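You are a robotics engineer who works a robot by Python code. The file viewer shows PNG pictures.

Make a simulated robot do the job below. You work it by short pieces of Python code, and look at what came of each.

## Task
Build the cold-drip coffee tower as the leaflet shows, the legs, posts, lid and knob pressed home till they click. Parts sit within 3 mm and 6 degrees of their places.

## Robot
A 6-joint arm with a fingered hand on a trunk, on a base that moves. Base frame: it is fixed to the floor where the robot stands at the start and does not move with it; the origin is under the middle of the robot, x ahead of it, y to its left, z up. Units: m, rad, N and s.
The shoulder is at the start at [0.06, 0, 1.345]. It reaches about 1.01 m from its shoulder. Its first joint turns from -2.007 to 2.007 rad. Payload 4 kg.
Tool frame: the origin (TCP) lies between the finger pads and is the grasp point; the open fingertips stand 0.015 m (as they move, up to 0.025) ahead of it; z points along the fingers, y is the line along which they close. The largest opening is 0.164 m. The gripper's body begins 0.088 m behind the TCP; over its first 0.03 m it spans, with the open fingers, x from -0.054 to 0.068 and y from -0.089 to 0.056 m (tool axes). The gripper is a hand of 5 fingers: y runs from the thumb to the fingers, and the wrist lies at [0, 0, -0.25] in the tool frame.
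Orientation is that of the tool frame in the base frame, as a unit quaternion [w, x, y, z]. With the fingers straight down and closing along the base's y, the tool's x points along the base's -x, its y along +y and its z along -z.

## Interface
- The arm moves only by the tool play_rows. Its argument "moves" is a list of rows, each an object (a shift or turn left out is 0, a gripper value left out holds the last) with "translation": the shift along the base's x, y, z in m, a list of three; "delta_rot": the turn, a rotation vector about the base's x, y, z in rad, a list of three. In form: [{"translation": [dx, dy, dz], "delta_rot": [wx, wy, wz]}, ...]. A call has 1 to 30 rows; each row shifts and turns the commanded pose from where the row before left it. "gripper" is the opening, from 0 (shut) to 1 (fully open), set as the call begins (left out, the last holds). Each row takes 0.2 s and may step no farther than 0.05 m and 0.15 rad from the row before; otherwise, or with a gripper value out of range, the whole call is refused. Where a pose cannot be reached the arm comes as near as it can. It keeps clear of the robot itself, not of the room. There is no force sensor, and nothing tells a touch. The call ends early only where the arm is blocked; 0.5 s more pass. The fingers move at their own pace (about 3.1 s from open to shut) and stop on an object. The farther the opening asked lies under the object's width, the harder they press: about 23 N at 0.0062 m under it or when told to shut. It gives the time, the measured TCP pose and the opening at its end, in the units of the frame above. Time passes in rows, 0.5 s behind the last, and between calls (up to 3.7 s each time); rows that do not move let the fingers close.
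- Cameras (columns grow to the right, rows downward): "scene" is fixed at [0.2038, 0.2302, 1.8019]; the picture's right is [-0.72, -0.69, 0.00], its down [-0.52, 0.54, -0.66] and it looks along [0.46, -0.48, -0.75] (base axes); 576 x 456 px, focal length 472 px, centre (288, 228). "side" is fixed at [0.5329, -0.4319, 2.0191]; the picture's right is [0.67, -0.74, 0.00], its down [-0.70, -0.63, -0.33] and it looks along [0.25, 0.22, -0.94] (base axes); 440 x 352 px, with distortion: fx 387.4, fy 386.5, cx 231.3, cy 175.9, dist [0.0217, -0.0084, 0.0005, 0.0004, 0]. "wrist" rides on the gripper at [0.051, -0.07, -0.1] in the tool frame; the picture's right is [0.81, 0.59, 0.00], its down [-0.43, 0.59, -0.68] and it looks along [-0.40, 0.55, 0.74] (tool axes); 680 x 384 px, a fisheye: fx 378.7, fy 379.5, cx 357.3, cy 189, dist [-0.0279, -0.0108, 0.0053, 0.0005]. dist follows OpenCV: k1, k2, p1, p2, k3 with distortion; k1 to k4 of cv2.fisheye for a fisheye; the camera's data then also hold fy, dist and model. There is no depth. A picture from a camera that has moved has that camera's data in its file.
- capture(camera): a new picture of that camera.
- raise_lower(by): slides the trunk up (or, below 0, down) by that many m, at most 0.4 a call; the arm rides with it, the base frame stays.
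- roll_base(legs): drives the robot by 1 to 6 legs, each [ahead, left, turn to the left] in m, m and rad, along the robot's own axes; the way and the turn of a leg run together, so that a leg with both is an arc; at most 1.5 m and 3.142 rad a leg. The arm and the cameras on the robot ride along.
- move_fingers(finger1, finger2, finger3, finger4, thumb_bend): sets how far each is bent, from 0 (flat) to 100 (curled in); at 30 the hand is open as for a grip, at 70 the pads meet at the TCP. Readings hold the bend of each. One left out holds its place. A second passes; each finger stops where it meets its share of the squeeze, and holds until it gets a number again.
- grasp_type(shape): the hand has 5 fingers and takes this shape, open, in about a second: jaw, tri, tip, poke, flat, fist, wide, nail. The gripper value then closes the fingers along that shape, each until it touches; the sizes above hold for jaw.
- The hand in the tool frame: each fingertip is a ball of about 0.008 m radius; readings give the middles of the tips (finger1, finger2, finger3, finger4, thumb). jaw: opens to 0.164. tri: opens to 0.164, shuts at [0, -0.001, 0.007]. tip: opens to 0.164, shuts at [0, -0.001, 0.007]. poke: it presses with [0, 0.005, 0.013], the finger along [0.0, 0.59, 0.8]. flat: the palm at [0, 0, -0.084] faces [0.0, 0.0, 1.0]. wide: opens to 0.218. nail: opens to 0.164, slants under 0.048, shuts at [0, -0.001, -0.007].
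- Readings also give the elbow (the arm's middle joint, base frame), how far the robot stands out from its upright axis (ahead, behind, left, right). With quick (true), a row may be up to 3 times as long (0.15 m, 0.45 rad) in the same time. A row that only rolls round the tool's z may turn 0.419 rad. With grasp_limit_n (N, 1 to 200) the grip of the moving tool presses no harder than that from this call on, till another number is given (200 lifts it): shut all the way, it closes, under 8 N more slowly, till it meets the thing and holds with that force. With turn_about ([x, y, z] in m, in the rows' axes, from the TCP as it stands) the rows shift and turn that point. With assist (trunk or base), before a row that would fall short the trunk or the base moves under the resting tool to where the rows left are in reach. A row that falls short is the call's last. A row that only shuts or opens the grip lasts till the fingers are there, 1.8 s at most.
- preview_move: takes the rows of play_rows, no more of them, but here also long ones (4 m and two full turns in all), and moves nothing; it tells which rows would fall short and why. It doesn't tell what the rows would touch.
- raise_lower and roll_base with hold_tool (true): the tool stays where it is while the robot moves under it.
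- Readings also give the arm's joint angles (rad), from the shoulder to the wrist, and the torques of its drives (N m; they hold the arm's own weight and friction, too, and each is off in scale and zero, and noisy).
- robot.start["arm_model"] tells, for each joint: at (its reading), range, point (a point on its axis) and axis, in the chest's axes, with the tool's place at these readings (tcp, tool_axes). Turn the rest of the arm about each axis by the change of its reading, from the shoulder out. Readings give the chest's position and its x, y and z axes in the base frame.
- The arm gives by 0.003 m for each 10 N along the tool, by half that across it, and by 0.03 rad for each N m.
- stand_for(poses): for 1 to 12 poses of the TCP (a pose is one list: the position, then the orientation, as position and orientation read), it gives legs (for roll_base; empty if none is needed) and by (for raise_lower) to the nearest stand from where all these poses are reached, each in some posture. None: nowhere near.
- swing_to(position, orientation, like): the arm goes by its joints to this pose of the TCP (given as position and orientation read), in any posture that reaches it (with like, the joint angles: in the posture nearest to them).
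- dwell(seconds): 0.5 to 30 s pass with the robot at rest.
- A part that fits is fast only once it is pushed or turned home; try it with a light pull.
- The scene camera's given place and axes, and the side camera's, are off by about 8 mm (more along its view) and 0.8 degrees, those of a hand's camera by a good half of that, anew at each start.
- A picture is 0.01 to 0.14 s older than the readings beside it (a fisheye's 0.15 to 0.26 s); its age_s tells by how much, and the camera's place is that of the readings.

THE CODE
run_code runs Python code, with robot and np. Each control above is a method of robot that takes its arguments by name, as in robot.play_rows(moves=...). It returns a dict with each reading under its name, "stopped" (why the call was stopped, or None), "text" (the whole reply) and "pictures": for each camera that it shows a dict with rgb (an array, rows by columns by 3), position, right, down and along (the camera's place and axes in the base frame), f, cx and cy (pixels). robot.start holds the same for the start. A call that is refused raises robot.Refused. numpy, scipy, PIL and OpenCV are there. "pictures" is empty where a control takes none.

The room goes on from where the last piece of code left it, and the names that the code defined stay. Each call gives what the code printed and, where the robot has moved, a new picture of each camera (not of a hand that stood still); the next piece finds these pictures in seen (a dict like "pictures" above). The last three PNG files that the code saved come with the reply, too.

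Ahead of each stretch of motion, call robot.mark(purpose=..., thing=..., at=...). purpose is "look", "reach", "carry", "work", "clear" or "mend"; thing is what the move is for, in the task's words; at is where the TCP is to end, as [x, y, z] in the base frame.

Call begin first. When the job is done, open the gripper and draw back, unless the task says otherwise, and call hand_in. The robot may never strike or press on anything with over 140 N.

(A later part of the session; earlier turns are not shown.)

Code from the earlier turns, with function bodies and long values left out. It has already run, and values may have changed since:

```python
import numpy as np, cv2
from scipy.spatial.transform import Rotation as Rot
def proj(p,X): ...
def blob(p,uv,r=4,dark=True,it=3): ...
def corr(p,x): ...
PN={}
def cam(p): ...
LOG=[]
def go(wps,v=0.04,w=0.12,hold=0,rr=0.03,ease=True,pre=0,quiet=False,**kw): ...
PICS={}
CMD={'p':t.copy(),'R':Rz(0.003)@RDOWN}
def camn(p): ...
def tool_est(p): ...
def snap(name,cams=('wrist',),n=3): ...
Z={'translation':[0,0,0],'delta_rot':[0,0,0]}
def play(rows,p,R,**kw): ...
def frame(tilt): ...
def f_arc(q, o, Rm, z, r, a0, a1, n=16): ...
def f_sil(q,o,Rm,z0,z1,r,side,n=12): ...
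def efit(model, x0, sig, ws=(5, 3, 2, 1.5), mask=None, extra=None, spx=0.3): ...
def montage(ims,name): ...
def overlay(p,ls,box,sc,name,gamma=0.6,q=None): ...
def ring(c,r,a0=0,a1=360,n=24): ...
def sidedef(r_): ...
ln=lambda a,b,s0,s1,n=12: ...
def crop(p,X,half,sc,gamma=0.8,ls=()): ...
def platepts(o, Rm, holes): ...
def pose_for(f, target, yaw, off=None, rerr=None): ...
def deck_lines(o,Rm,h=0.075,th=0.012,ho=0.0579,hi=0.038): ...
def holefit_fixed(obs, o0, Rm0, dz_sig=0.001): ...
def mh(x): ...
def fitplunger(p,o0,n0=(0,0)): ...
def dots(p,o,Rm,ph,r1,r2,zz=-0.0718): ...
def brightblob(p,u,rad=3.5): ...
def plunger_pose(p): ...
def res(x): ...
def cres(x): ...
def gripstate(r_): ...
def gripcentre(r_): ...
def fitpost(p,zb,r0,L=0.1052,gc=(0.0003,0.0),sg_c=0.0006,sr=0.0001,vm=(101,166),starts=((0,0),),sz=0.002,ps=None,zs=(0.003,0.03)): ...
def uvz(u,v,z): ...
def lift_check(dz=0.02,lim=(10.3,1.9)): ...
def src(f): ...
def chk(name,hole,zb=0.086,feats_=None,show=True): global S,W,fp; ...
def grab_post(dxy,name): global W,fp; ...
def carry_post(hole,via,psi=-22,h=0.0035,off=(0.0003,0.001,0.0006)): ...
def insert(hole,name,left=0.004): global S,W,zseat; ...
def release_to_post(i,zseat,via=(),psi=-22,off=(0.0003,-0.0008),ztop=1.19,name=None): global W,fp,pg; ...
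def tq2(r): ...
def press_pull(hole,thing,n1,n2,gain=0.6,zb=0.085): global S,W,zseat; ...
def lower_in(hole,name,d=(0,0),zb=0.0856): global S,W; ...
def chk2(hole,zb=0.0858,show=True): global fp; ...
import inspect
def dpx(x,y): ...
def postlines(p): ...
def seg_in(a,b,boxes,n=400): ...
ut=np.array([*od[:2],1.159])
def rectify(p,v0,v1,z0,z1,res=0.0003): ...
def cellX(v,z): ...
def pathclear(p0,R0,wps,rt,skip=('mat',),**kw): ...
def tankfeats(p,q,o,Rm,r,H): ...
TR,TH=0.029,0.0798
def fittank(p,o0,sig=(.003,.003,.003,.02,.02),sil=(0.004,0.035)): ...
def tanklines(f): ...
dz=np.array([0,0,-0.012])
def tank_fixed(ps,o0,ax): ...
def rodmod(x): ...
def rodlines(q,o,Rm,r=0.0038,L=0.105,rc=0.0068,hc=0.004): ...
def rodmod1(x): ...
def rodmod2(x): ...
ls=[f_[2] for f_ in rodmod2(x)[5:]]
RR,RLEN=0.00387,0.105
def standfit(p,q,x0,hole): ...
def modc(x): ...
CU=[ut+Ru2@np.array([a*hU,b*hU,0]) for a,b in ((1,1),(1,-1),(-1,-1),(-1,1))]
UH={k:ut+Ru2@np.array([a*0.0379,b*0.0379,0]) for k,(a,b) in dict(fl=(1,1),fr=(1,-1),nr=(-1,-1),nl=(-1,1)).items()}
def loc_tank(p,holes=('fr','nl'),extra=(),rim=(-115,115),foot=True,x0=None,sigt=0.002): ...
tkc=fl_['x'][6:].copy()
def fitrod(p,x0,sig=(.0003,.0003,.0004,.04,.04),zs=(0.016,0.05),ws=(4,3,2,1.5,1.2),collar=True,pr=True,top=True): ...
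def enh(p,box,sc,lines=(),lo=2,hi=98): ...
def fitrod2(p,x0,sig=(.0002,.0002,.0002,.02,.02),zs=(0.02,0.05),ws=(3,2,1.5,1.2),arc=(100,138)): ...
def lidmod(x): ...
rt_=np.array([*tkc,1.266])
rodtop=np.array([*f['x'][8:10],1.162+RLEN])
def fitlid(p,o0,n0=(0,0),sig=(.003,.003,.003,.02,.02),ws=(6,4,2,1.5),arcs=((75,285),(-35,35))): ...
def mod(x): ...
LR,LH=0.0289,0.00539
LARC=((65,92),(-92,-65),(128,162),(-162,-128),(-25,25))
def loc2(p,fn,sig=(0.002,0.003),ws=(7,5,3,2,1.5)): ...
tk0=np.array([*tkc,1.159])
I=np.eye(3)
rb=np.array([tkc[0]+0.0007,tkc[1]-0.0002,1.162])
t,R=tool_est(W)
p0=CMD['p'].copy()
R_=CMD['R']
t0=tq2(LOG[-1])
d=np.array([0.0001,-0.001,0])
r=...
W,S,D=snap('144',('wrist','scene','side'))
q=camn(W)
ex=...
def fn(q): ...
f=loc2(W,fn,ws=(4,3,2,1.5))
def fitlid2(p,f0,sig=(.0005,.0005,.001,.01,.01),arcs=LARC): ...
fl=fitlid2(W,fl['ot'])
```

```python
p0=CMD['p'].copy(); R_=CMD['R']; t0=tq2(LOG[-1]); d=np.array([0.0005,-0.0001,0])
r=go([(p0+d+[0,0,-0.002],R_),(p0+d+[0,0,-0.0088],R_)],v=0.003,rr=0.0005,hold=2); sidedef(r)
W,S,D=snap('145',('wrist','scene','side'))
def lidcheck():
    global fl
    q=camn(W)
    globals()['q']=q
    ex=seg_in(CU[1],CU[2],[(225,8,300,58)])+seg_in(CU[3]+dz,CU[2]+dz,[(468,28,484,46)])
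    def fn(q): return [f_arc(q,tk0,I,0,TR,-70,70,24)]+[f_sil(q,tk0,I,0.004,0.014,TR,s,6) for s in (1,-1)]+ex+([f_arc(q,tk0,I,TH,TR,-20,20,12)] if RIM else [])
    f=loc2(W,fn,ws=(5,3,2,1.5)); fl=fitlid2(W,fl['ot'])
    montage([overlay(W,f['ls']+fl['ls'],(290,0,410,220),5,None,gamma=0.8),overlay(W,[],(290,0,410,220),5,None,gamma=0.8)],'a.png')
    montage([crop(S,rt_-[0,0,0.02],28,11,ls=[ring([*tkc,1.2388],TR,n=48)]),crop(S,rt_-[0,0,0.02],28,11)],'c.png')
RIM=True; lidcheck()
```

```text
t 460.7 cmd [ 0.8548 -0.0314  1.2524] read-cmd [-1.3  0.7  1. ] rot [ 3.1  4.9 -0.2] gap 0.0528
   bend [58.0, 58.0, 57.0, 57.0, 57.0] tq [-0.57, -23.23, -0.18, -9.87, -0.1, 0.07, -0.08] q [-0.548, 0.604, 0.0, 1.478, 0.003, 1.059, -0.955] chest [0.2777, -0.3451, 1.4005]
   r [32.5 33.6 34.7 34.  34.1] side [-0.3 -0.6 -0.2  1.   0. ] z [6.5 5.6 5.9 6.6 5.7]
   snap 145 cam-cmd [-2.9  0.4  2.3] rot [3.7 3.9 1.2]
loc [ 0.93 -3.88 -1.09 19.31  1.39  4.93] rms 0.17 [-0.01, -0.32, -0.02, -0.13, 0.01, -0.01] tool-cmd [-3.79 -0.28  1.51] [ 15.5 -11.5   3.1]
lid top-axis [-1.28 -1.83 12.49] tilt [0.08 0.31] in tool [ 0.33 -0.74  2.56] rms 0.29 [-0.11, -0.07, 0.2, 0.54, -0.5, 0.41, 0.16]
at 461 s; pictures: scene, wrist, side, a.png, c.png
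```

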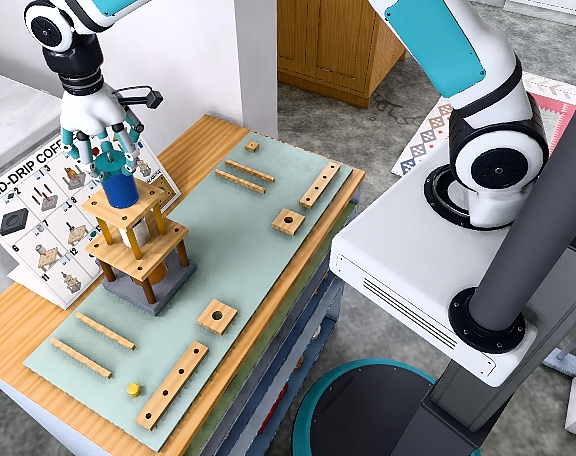

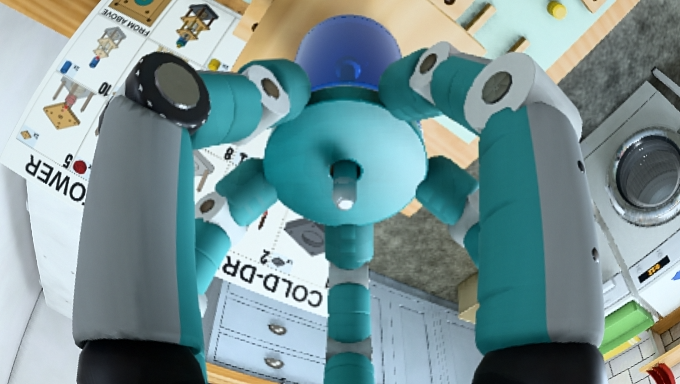

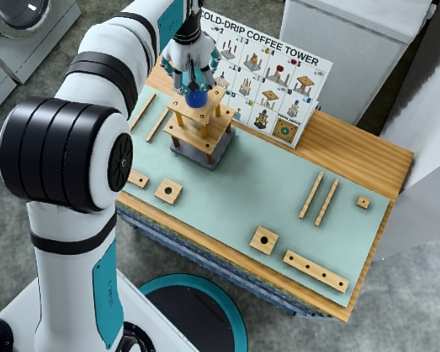

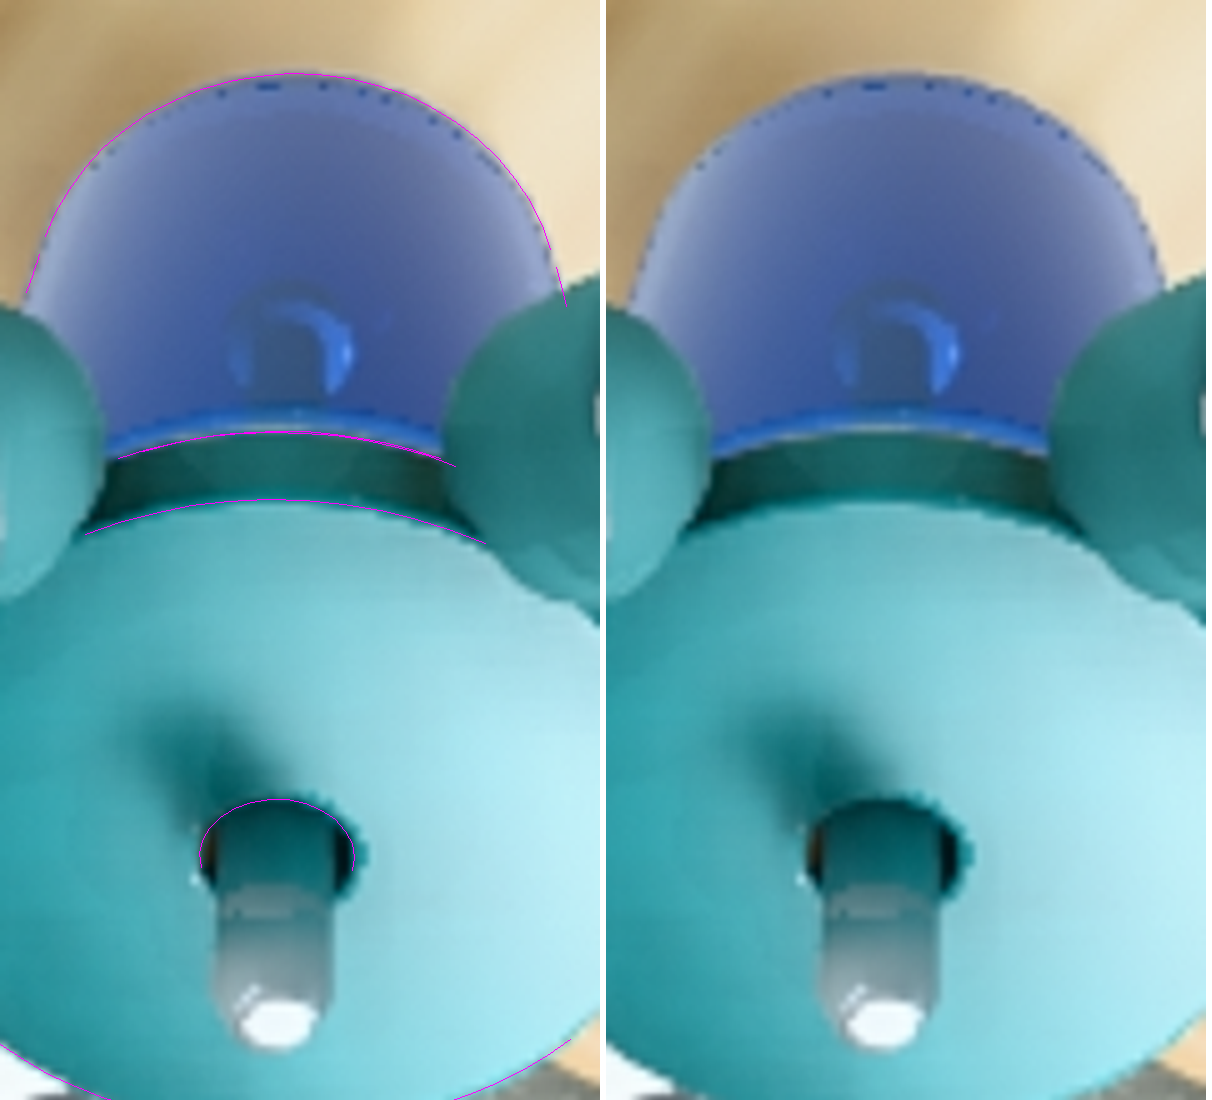

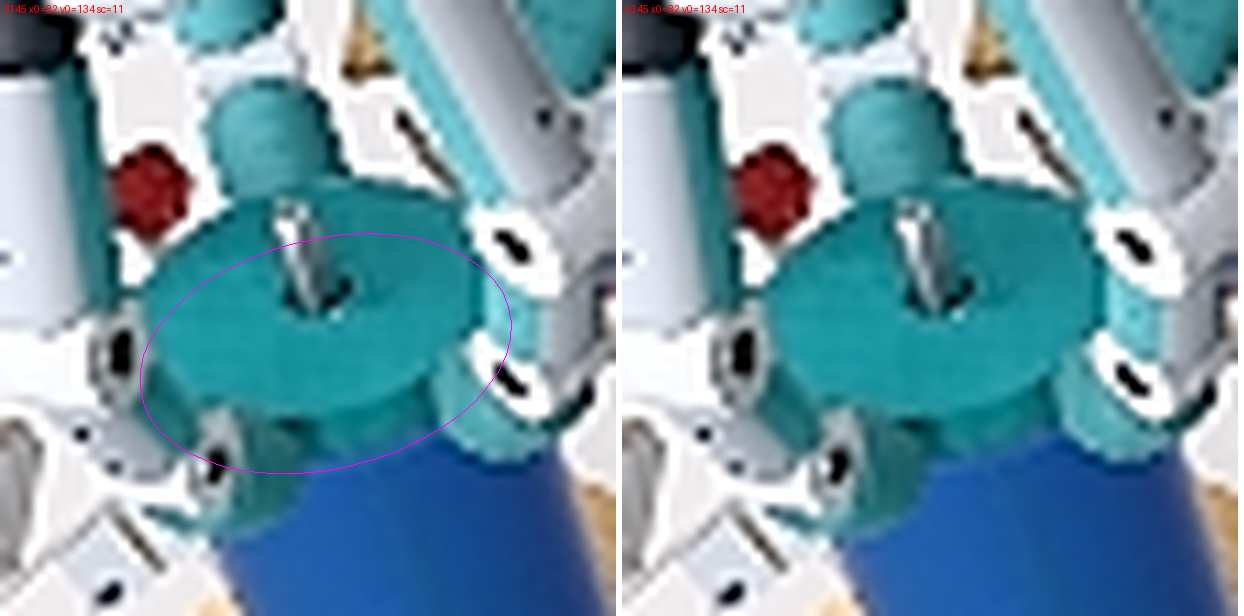

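```python
p0=CMD['p'].copy(); R_=CMD['R']; zseat=p0[2]-0.0032
robot.mark(purpose='work',thing='lid: press home',at=[float(p0[0]),float(p0[1]),float(zseat)])
r=go([(np.array([p0[0],p0[1],zseat-0.007]),R_)],v=0.0025,hold=2); sidedef(r)
W,S,D=snap('146',('wrist','scene','side'))
RIM=False; lidcheck()
def colprof(p,x=347,y0=70,y1=110):
    a=p['rgb'][y0:y1,x-3:x+4].mean(1); return a
for k in ('W145','W146'):
    a=colprof(PICS[k]); print(k,[(70+i,int(v[0]),int(v[1]),int(v[2])) for i,v in enumerate(a) if 8<=i<=36])
```

```text
t 462.5 cmd [ 0.8548 -0.0314  1.2422] read-cmd [-2.   0.3  6.9] rot [ 4.9  0.9 -0.2] gap 0.0529
   bend [58.0, 58.0, 58.0, 58.0, 57.0] tq [-0.22, -14.67, -0.43, -5.37, -0.12, -0.16, -0.06] q [-0.548, 0.611, 0.0, 1.477, 0.003, 1.049, -0.955] chest [0.276, -0.3477, 1.4016]
   r [32.5 33.6 34.7 33.8 34.1] side [-0.3 -0.6 -0.2 -0.8  0. ] z [6.5 5.6 5.9 5.8 5.7]
   snap 146 cam-cmd [-3.3 -0.8  7.9] rot [4.  1.5 1.4]
loc [ 0.57  0.84 -0.09  3.32 -0.05 -2.47] rms 0.16 [-0.07, -0.37, 0.14, -0.23, 0.06] tool-cmd [-2.56  0.8   8.36] [ 8.   0.5 -1. ]
lid top-axis [ 0.13 -0.34  9.41] tilt [0.78 0.16] in tool [ 0.14 -0.29  2.31] rms 0.30 [-0.04, -0.37, 0.17, 0.19, -0.24, 0.45, 0.13]
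W145 [(78, 34, 62, 105), (79, 31, 62, 108), (80, 20, 58, 108), (81, 17, 64, 122), (82, 24, 78, 141), (83, 30, 85, 147), (84, 51, 99, 148), (85, 83, 126, 155), (86, 50, 98, 111), (87, 18, 76, 81), (88, 16, 79, 82), (89, 16, 82, 84), (90, 17, 82, 84), (91, 16, 81, 83), (92, 16, 81, 83), (93, 16, 80, 83), (94, 15, 81, 82), (95, 14, 81, 83), (96, 11, 81, 84), (97, 7, 85, 88), (98, 5, 90, 97), (99, 9, 99, 108), (100, 43, 133, 143), (101, 85, 172, 184), (102, 84, 170, 181), (103, 83, 168, 180), (104, 81, 167, 178), (105, 83, 168, 179), (106, 84, 168, 180)]
W146 [(78, 30, 55, 94), (79, 30, 55, 94), (80, 29, 55, 94), (81, 29, 54, 95), (82, 28, 54, 95), (83, 27, 54, 95), (84, 23, 52, 94), (85, 21, 51, 85), (86, 55, 85, 104), (87, 68, 104, 108), (88, 28, 74, 73), (89, 15, 70, 69), (90, 14, 73, 73), (91, 15, 75, 75), (92, 16, 75, 75), (93, 16, 75, 75), (94, 16, 75, 76), (95, 16, 75, 75), (96, 16, 74, 75), (97, 15, 75, 76), (98, 10, 77, 79), (99, 5, 82, 86), (100, 5, 92, 98), (101, 15, 105, 114), (102, 55, 143, 154), (103, 76, 160, 171), (104, 74, 156, 167), (105, 75, 156, 167), (106, 76, 156, 167)]
at 463 s; pictures: scene, wrist, side, a.png, c.png
```

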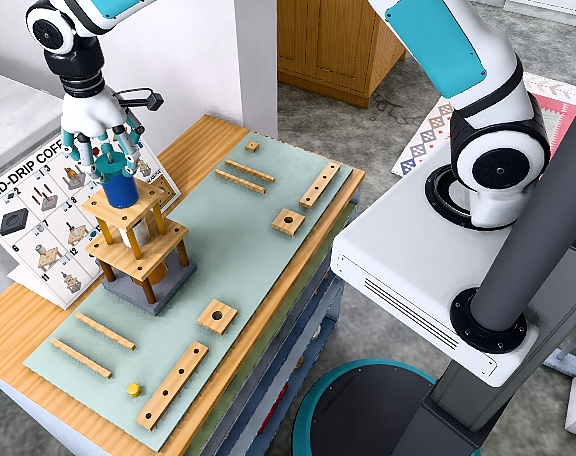

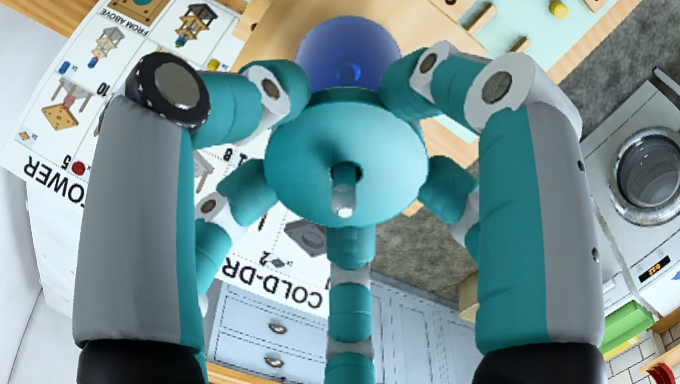

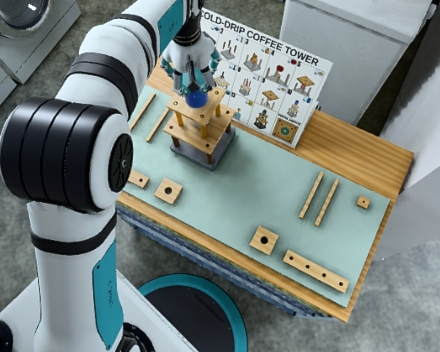

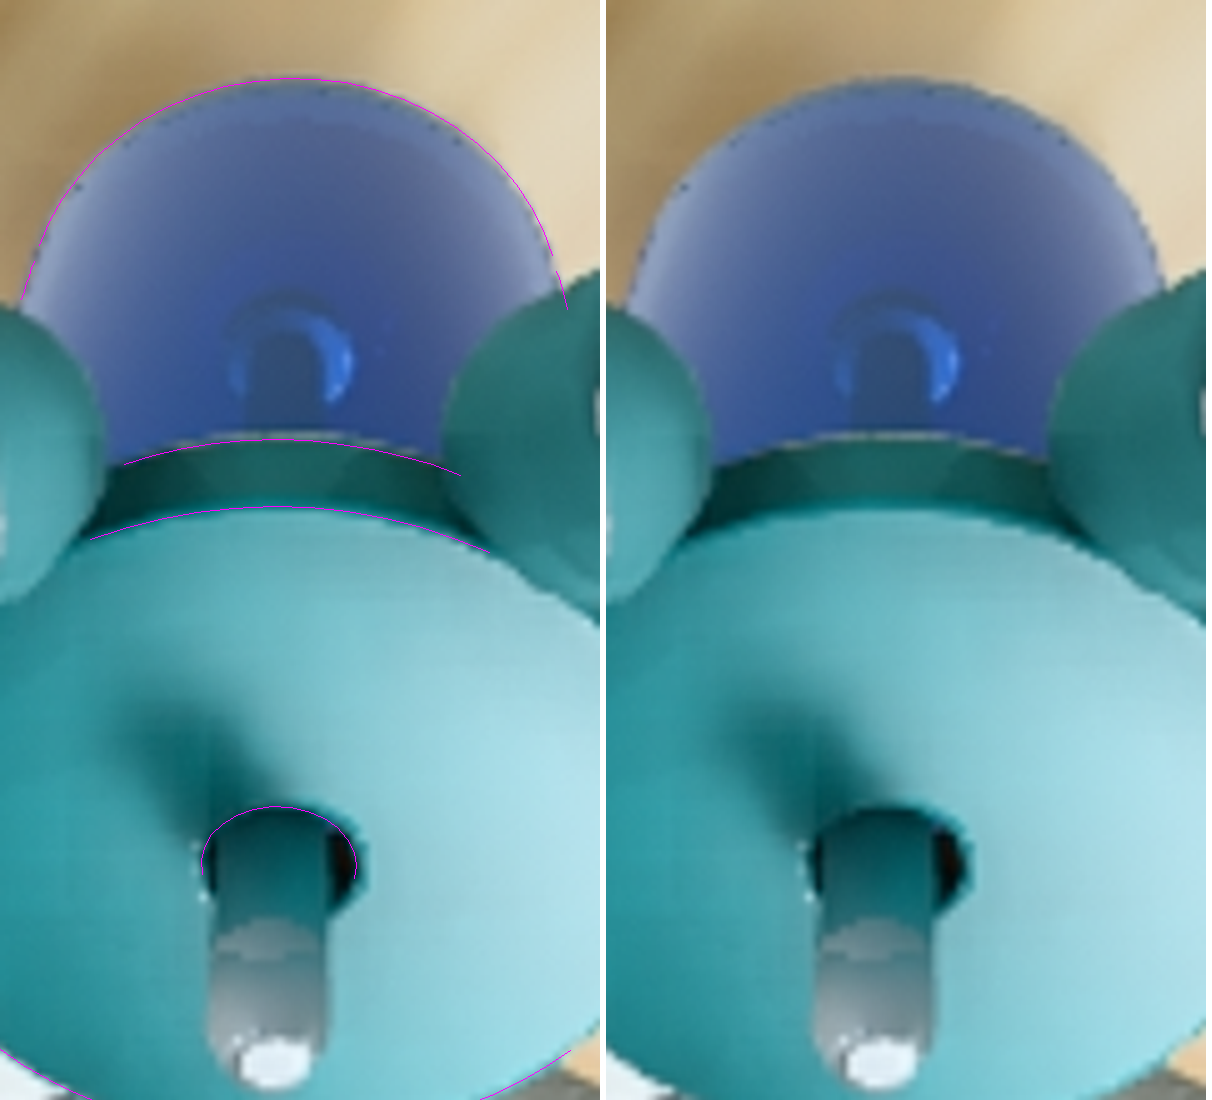

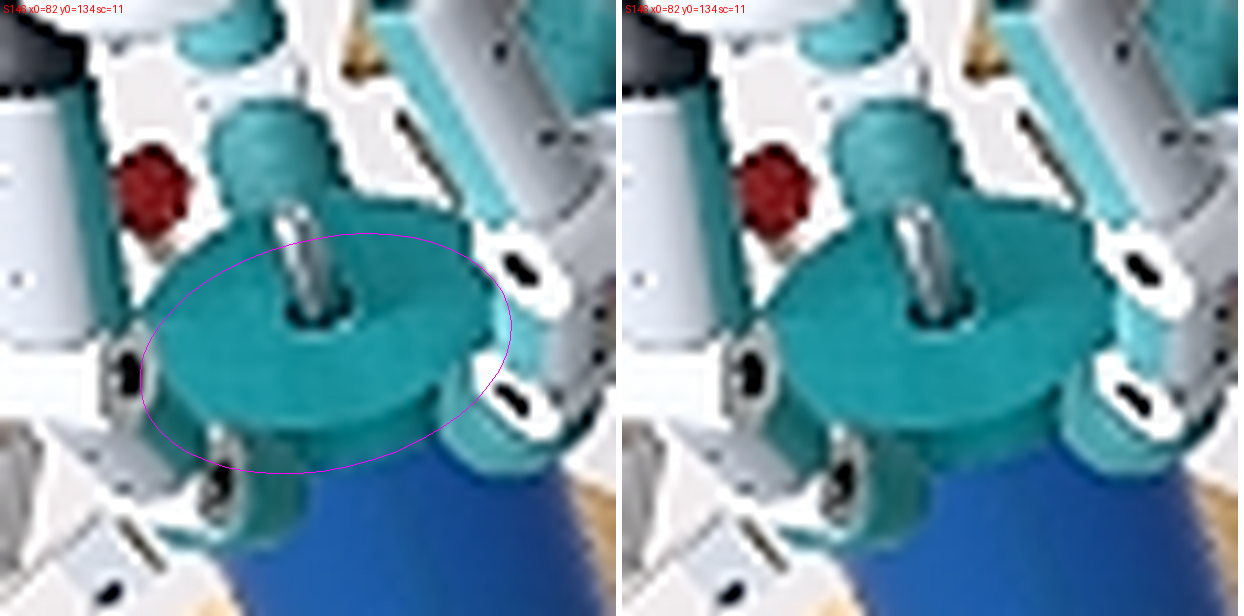

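```python
p0=CMD['p'].copy()
robot.mark(purpose='work',thing='lid',at=[p0[0],p0[1],zseat+0.003])
r=go([([p0[0],p0[1],zseat+0.003],CMD['R'])],v=0.004,hold=3)
print(tq2(r), r['position'])
W,S,D=snap('147',('wrist','scene','side'))
RIM=False; lidcheck()
for k in ('W145','W146','W147'):
    print(k, np.round(colprof(PICS[k],y0=74,y1=94)).astype(int).tolist())
montage([overlay(PICS[k],[],(290,0,410,220),4,None,gamma=0.8) for k in ('W145','W146','W147')],'b.png')
```

```text
t 464.1 cmd [ 0.8548 -0.0314  1.2522] read-cmd [-1.5  0.2 -0.2] rot [ 1.   3.  -0.2] gap 0.0520
   bend [58.0, 58.0, 58.0, 58.0, 57.0] tq [-0.89, -24.32, -0.25, -10.35, -0.13, 0.1, -0.03] q [-0.546, 0.604, 0.0, 1.48, 0.005, 1.056, -0.956] chest [0.277, -0.3458, 1.3992]
-24.32 [0.8533, -0.0312, 1.252]
   snap 147 cam-cmd [-2.6  0.  -0.5] rot [4.7 6.4 0.2]
loc [ -0.81  -0.51  -0.27   1.66   0.65 -28.45] rms 0.23 [-0.01, -0.25, 0.22, -0.33, 0.06] tool-cmd [-1.79 -0.76 -0.42] [ 16.5  18.5 -21.3]
lid top-axis [ 0.76 -2.07  9.9 ] tilt [ 1.35 -0.79] in tool [ 0.21 -0.51  3.04] rms 0.30 [-0.29, -0.01, 0.18, 0.15, -0.29, 0.57, 0.27]
W145 [[36, 64, 106], [36, 64, 106], [36, 64, 106], [35, 63, 105], [34, 63, 106], [31, 63, 108], [20, 58, 109], [18, 65, 122], [25, 79, 142], [31, 85, 148], [51, 99, 149], [83, 127, 156], [50, 98, 111], [19, 77, 81], [16, 80, 82], [16, 82, 84], [17, 82, 85], [16, 82, 84], [16, 81, 83], [16, 81, 83]]
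W146 [[32, 57, 95], [32, 57, 95], [31, 56, 95], [31, 56, 95], [31, 56, 95], [30, 55, 94], [30, 55, 95], [30, 55, 95], [29, 54, 95], [27, 54, 96], [24, 53, 94], [21, 51, 85], [56, 86, 105], [69, 104, 109], [29, 74, 73], [16, 71, 70], [15, 74, 73], [16, 75, 75], [16, 75, 76], [16, 75, 76]]
W147 [[36, 60, 100], [36, 60, 99], [35, 60, 99], [34, 60, 99], [34, 59, 98], [34, 59, 99], [33, 59, 99], [33, 59, 100], [30, 59, 101], [23, 56, 96], [30, 68, 95], [53, 96, 106], [34, 84, 85], [17, 73, 73], [15, 75, 75], [15, 76, 76], [16, 78, 78], [16, 78, 79], [16, 78, 80], [17, 79, 81]]
at 464 s; pictures: scene, wrist, side, a.png, c.png, b.png
```

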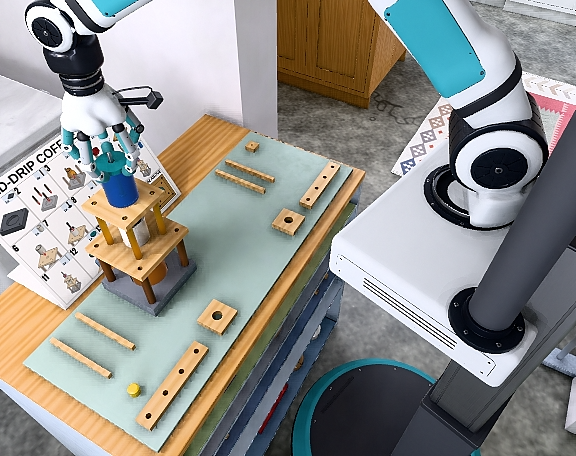

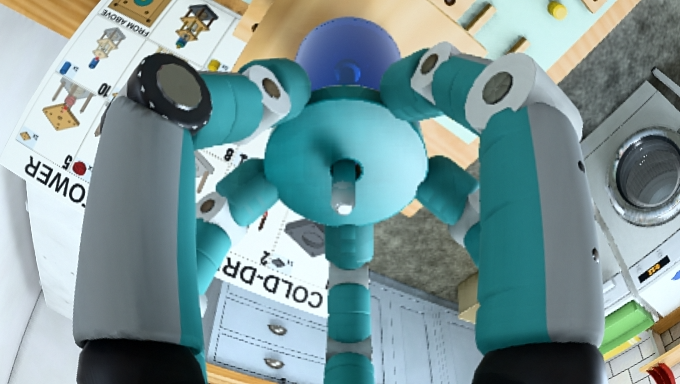

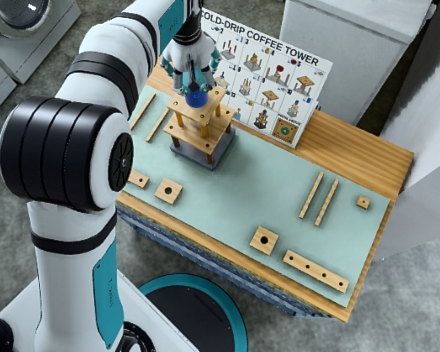

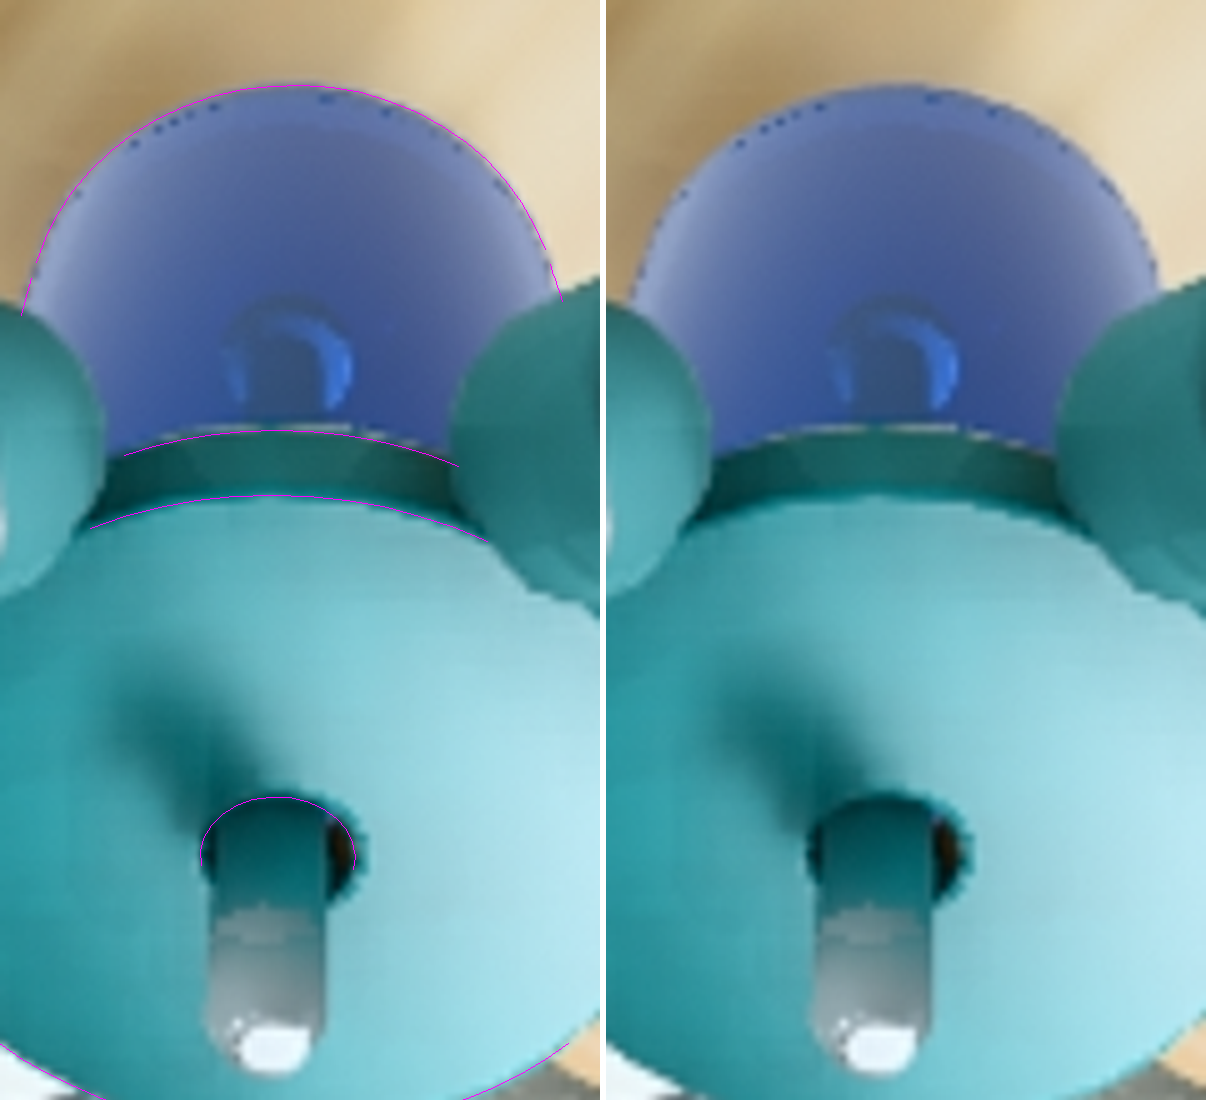

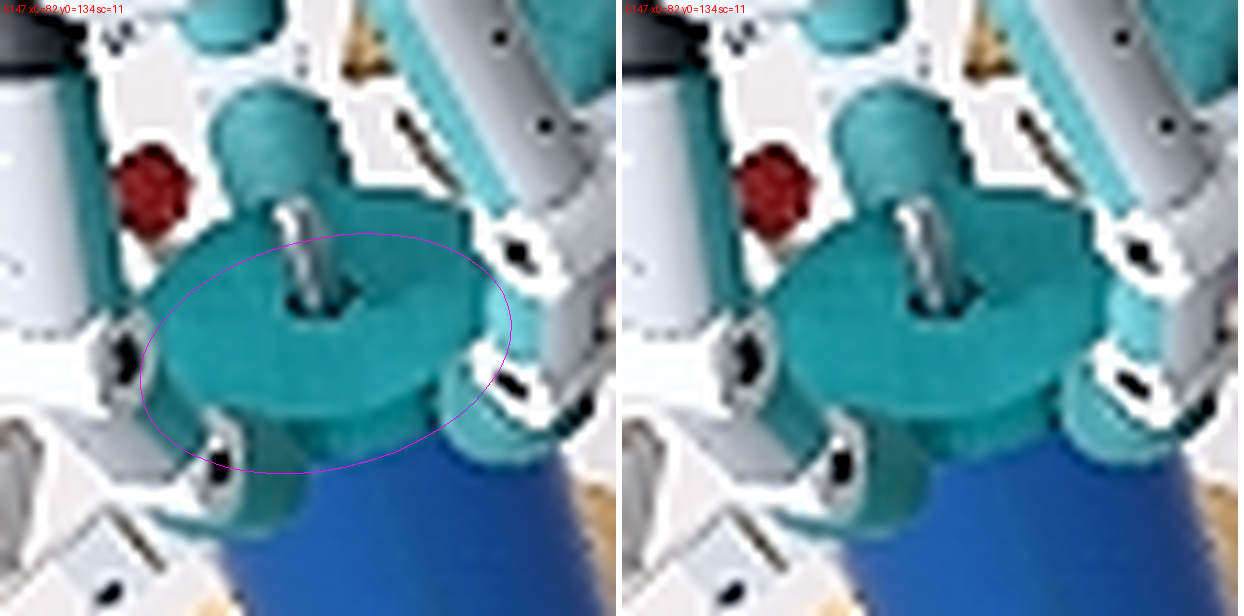

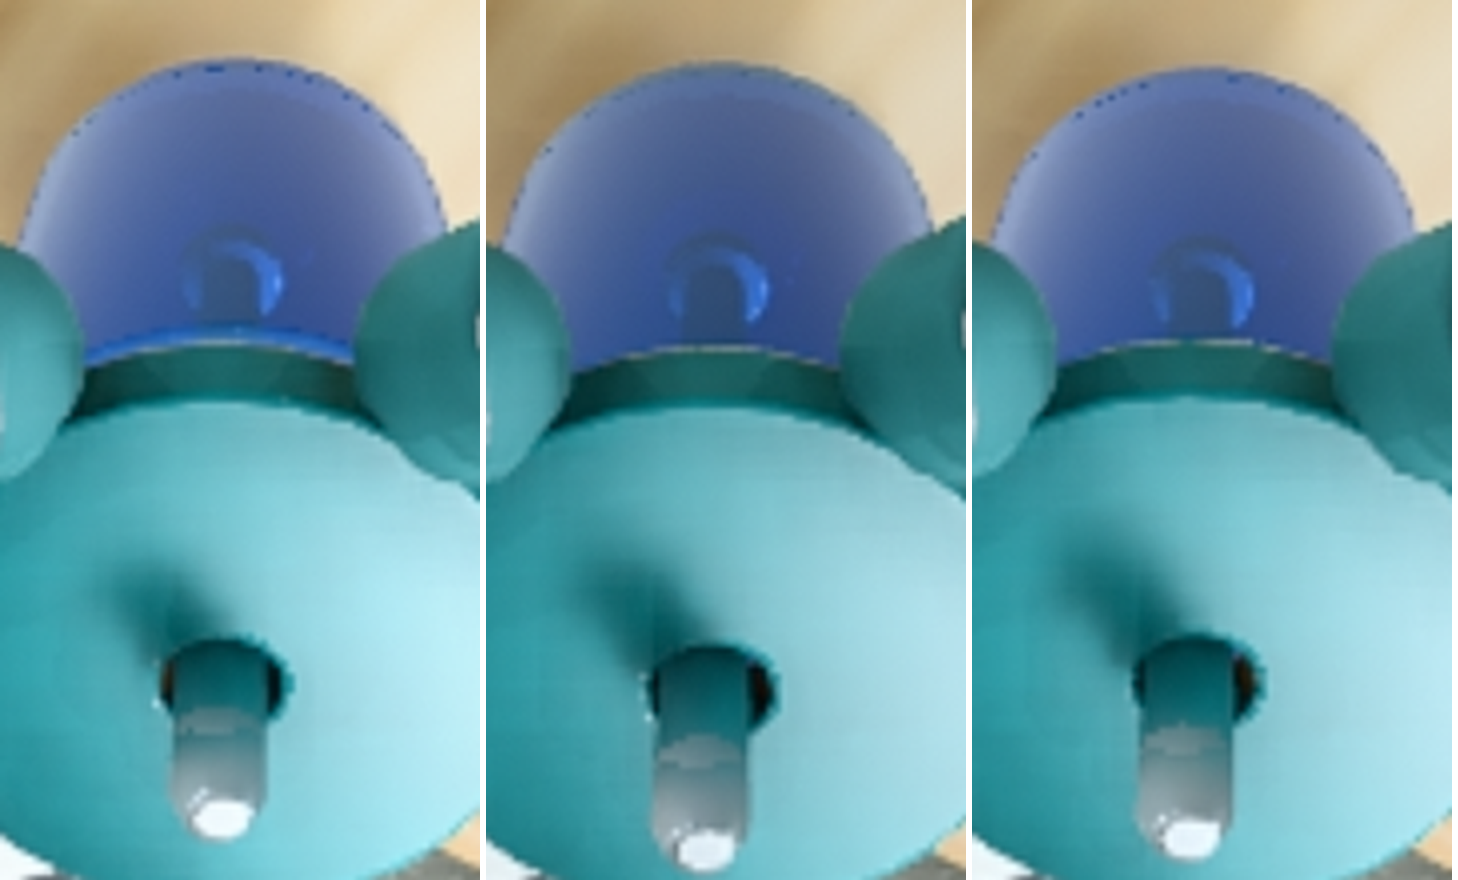

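```python
for k in ('W144','W145','W146','W147'):
    if k in PICS:
        p=PICS[k]; rd=p['read']
        print(k, type(rd), (rd.get('position'), rd.get('cmd',[None])[0]) if isinstance(rd,dict) else rd)
for r_ in LOG[-5:]: print(np.round(r_['cmd'][0],4), r_['position'], tq2(r_))
ims=[]
for k in ('S145','S146','S147'):
    if k in PICS: ims.append(crop(PICS[k],[*tkc,1.20],36,6,ls=[ring([*tkc,1.159],TR,n=48)]))
montage(ims,'a.png')
# foot row sensitivity
q=cam(PICS['W147'])
for dzz in (0,0.003): print(proj(q,f_arc(q,tk0+[0,0,dzz],I,0,TR,-1,1,3)))
```

```text
W144 <class 'dict'> ([0.8525, -0.0302, 1.2629], array([ 0.8543, -0.0313,  1.2612]))
W145 <class 'dict'> ([0.8535, -0.0307, 1.2534], array([ 0.8548, -0.0314,  1.2524]))
W146 <class 'dict'> ([0.8528, -0.0311, 1.2491], array([ 0.8548, -0.0314,  1.2422]))
W147 <class 'dict'> ([0.8533, -0.0312, 1.252], array([ 0.8548, -0.0314,  1.2522]))
[ 0.8543 -0.0313  1.2734] [0.8528, -0.0316, 1.2732] -22.61
[ 0.8543 -0.0313  1.2612] [0.8525, -0.0302, 1.2629] -22.55
[ 0.8548 -0.0314  1.2524] [0.8535, -0.0307, 1.2534] -23.23
[ 0.8548 -0.0314  1.2422] [0.8528, -0.0311, 1.2491] -14.67
[ 0.8548 -0.0314  1.2522] [0.8533, -0.0312, 1.252] -24.32
[[351.4991  15.8889]
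 [350.5081  15.8695]
 [349.5169  15.8668]]
[[351.4867  17.5151]
 [350.4817  17.4954]
 [349.4765  17.4927]]
at 464 s; pictures: a.png
```

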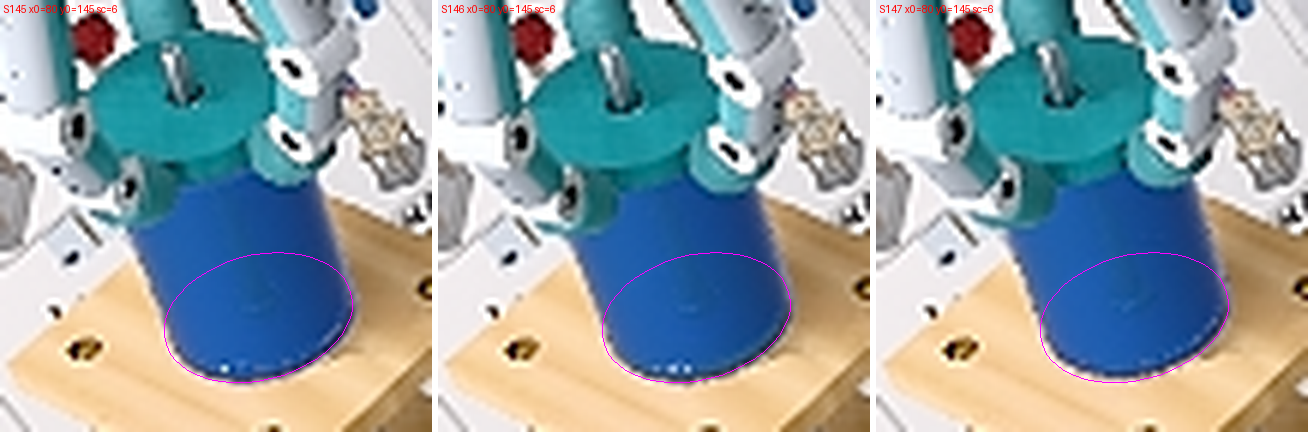

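```python
p0=CMD['p'].copy()
robot.mark(purpose='work',thing='lid',at=[p0[0],p0[1],zseat-0.001])
r=go([([p0[0],p0[1],zseat-0.0012],CMD['R'])],v=0.003,hold=1)
print(tq2(r), r['position'])
robot.mark(purpose='clear',thing='lid',at=[p0[0],p0[1],1.295])
r=go([([p0[0],p0[1],1.295],CMD['R'])],v=0.015,pre=3,hold=2,gripper=0.32)
W,S,D=snap('148',('wrist','scene','side'))
```

```text
t 464.8 cmd [ 0.8548 -0.0314  1.248 ] read-cmd [-2.2  0.5  2.5] rot [ 1.   3.  -0.2] gap 0.0519
   bend [58.0, 58.0, 58.0, 58.0, 58.0] tq [-0.48, -20.97, -0.3, -8.74, -0.24, 0.32, -0.07] q [-0.548, 0.607, 0.0, 1.48, 0.003, 1.052, -0.956] chest [0.2765, -0.3459, 1.3993]
-20.97 [0.8526, -0.0309, 1.2505]
t 468.0 cmd [ 0.8548 -0.0314  1.295 ] read-cmd [-0.6  0.2  0.3] rot [ 1.   3.  -0.2] gap 0.0696
   bend [53.0, 53.0, 53.0, 53.0, 53.0] tq [-0.44, -21.97, -0.53, -10.46, 0.0, 0.07, -0.08] q [-0.548, 0.559, 0.0, 1.436, 0.003, 1.145, -0.955] chest [0.2767, -0.346, 1.3992]
   snap 148 cam-cmd [-2.8 -0.1  0.9] rot [ 3.6  4.2 -0.4]
at 468 s; pictures: scene, wrist, side
```

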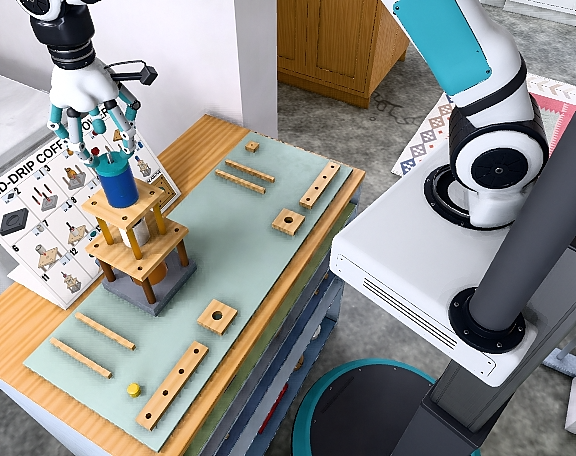

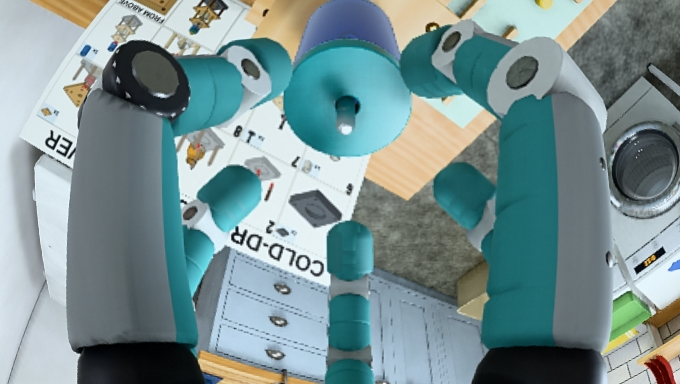

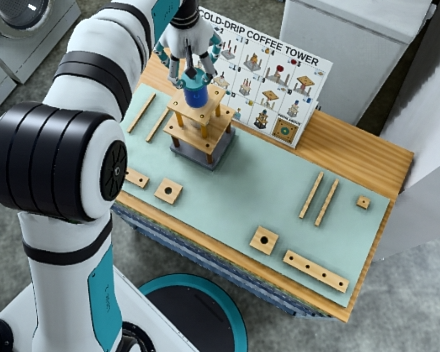

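```python
q=cam(W)
ls=[ring([*tkc,1.2471],LR,n=64),ring([*tkc,1.2471],LH,n=32),ring(rodtop,0.0024,n=24)]+[ring(UH[k],0.0049) for k in UH]+[ln(CU[i],CU[(i+1)%4]) for i in range(4)]
a=overlay(W,ls,(230,0,490,170),5,'a.png',gamma=0.8)
b=overlay(W,[],(310,80,385,150),14,'b.png',gamma=0.8)
kn0=np.array([0.6565,0.153,0.909])
montage([crop(S,[*tkc,1.21],40,7,ls=[ring([*tkc,1.159],TR,n=48),ring([*tkc,1.2471],LR,n=48)]),crop(S,kn0,20,14,ls=[ring(kn0,0.011),ring([*kn0[:2],0.891],0.011)])],'c.png')
print(rodtop, tkc, ut)
import inspect
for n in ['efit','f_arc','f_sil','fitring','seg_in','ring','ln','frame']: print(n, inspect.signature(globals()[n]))
```

```text
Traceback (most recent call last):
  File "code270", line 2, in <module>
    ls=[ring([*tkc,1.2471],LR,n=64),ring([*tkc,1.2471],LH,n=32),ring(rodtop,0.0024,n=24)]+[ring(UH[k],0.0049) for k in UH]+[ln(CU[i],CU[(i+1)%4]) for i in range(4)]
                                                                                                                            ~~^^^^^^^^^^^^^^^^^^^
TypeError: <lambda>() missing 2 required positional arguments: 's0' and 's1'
at 468 s; pictures: none, as the robot has not moved
```

```python
import inspect
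q=cam(W)
ls=[ring([*tkc,1.2471],LR,n=64),ring([*tkc,1.2471],LH,n=32),ring(rodtop,0.0024,n=24)]+[ring(UH[k],0.0049) for k in UH]+[np.linspace(CU[i],CU[(i+1)%4],20) for i in range(4)]
a=overlay(W,ls,(230,0,490,170),5,'a.png',gamma=0.8)
b=overlay(W,[],(310,80,385,150),14,'b.png',gamma=0.8)
kn0=np.array([0.6565,0.153,0.909])
montage([crop(S,[*tkc,1.21],40,7,ls=[ring([*tkc,1.159],TR,n=48),ring([*tkc,1.2471],LR,n=48)]),crop(S,kn0,20,14,ls=[ring(kn0,0.011),ring([*kn0[:2],0.891],0.011)])],'c.png')
print(rodtop, tkc, ut)
```

```text
[ 0.8527 -0.0304  1.2659] [ 0.852  -0.0305] [ 0.852  -0.0296  1.159 ]
at 468 s; pictures: a.png, b.png, c.png
```

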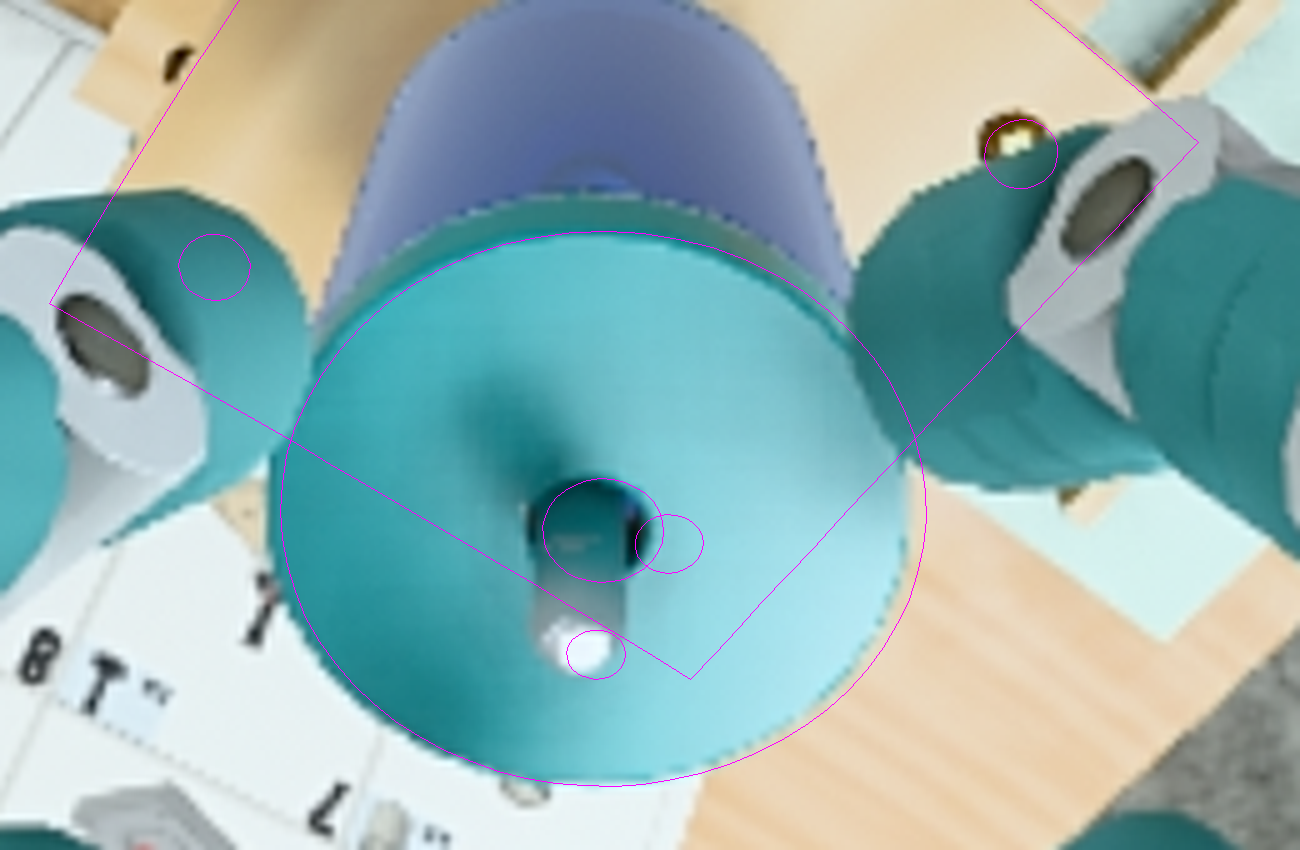

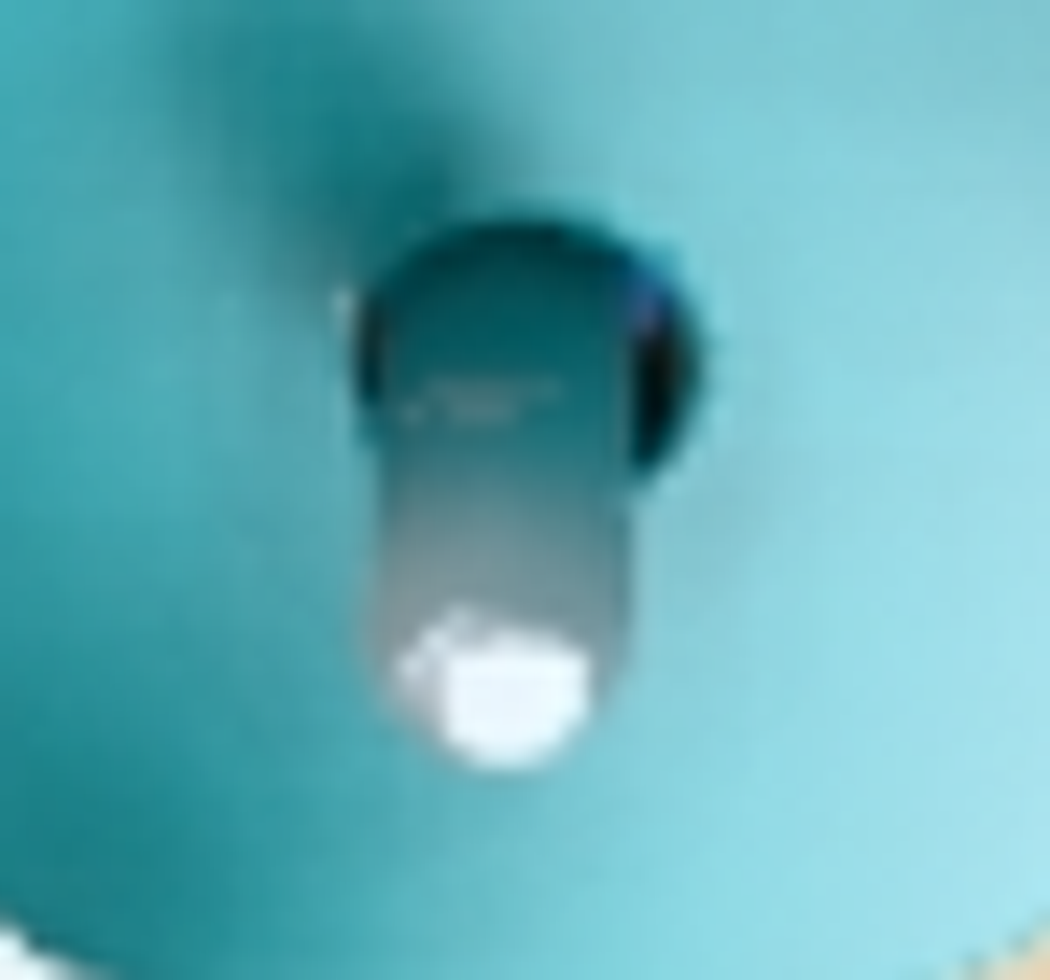

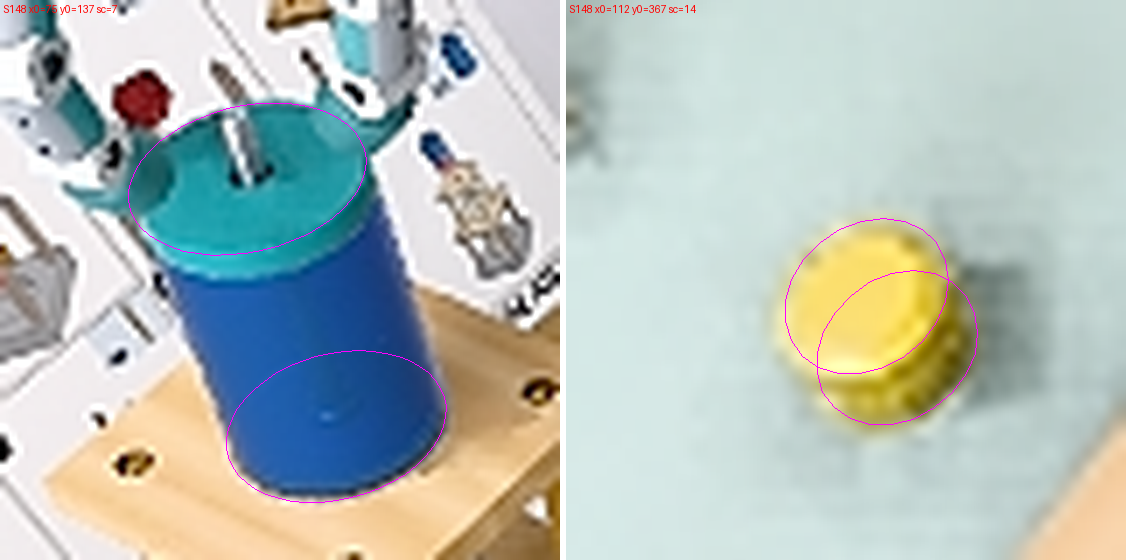

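```python
q=cam(W)
ZL=1.2471
ex=seg_in(CU[0],CU[1],[(250,1,280,38)]) if False else []
# which deck edges are visible
for i in range(4): print(i, np.round(proj(q,CU[i]),1))
for k in UH: print(k, np.round(proj(q,UH[k]),1))
print(dz)
```

```text
0 [[367.7 135.4]]
1 [[239.4  60.1]]
2 [[331.7 -75.1]]
3 [[469.2  28.1]]
fl [[363.3 108.3]]
fr [[272.4  53. ]]
nr [[338.3 -38.8]]
nl [[433.8  30.4]]
[ 0.     0.    -0.012]
at 468 s; pictures: none, as the robot has not moved
```

```python
q=cam(W); q0=cam(W)
ex=seg_in(CU[1],CU[2],[(256,2,280,34)])+seg_in(CU[3]+dz,CU[2]+dz,[(436,2,458,20)])
def mod(x):
    q=corr(q0,x[:6]); o=np.array([x[6],x[7],1.159]); ol=np.array([x[6],x[7],x[8]]); rtp=np.array([x[9],x[10],1.266])
    F=list(ex)+[f_arc(q,UH['nl'],I,0,0.0049,-90,90,12)]
    F+=[f_sil(q,o,I,0.01,0.06,TR,s,14) for s in (1,-1)]
    F+=[f_arc(q,ol,I,0,LR,-45,45,20),f_arc(q,ol,I,0,LR,95,265,40),f_arc(q,ol,I,-0.0083,LR,-40,40,16),f_arc(q,ol,I,0,LH,-100,100,16)]
    F+=[f_arc(q,rtp,I,0,0.00238,110,250,10)]+[f_sil(q,rtp,I,-0.012,-0.003,RR,s,8) for s in (1,-1)]
    return [(W,q,X) for X in F]
f=efit(mod,[0]*6+[*tkc,ZL,*rodtop[:2]],[0.0015]*3+[0.003]*3+[0.002,0.002,0.0005,0.002,0.002],ws=(5,3,2,1.5,1.2))
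PN[id(W)]=f['x'][:6]; f['ls']=[m[2] for m in mod(f['x'])]
print(np.round(f['x'][:6]*1000,2),'lid-deck',np.round((f['x'][6:8]-ut[:2])*1000,2),f['x'][8],'rod-lid',np.round((f['x'][9:11]-f['x'][6:8])*1000,2),f['rms'],f['mean'])
t,R=tool_est(W); print('tool-cmd',np.round((t-CMD['p'])*1000,2))
overlay(W,f['ls'],(230,0,490,170),5,'a.png',gamma=0.8)
F148=f
```

```text
[ 0.14 -1.33 -0.52  9.15 -1.94 -3.33] lid-deck [ 0.81 -1.17] 1.2470637334197299 rod-lid [ 0.15 -0.76] 0.22136337885400345 [0.05, 0.13, -0.02, 0.04, 0.1, -0.23, 0.04, 0.23, 0.71, -0.02, 0.16, -0.11]
tool-cmd [-2.29 -0.03  0.85]
at 468 s; pictures: a.png
```

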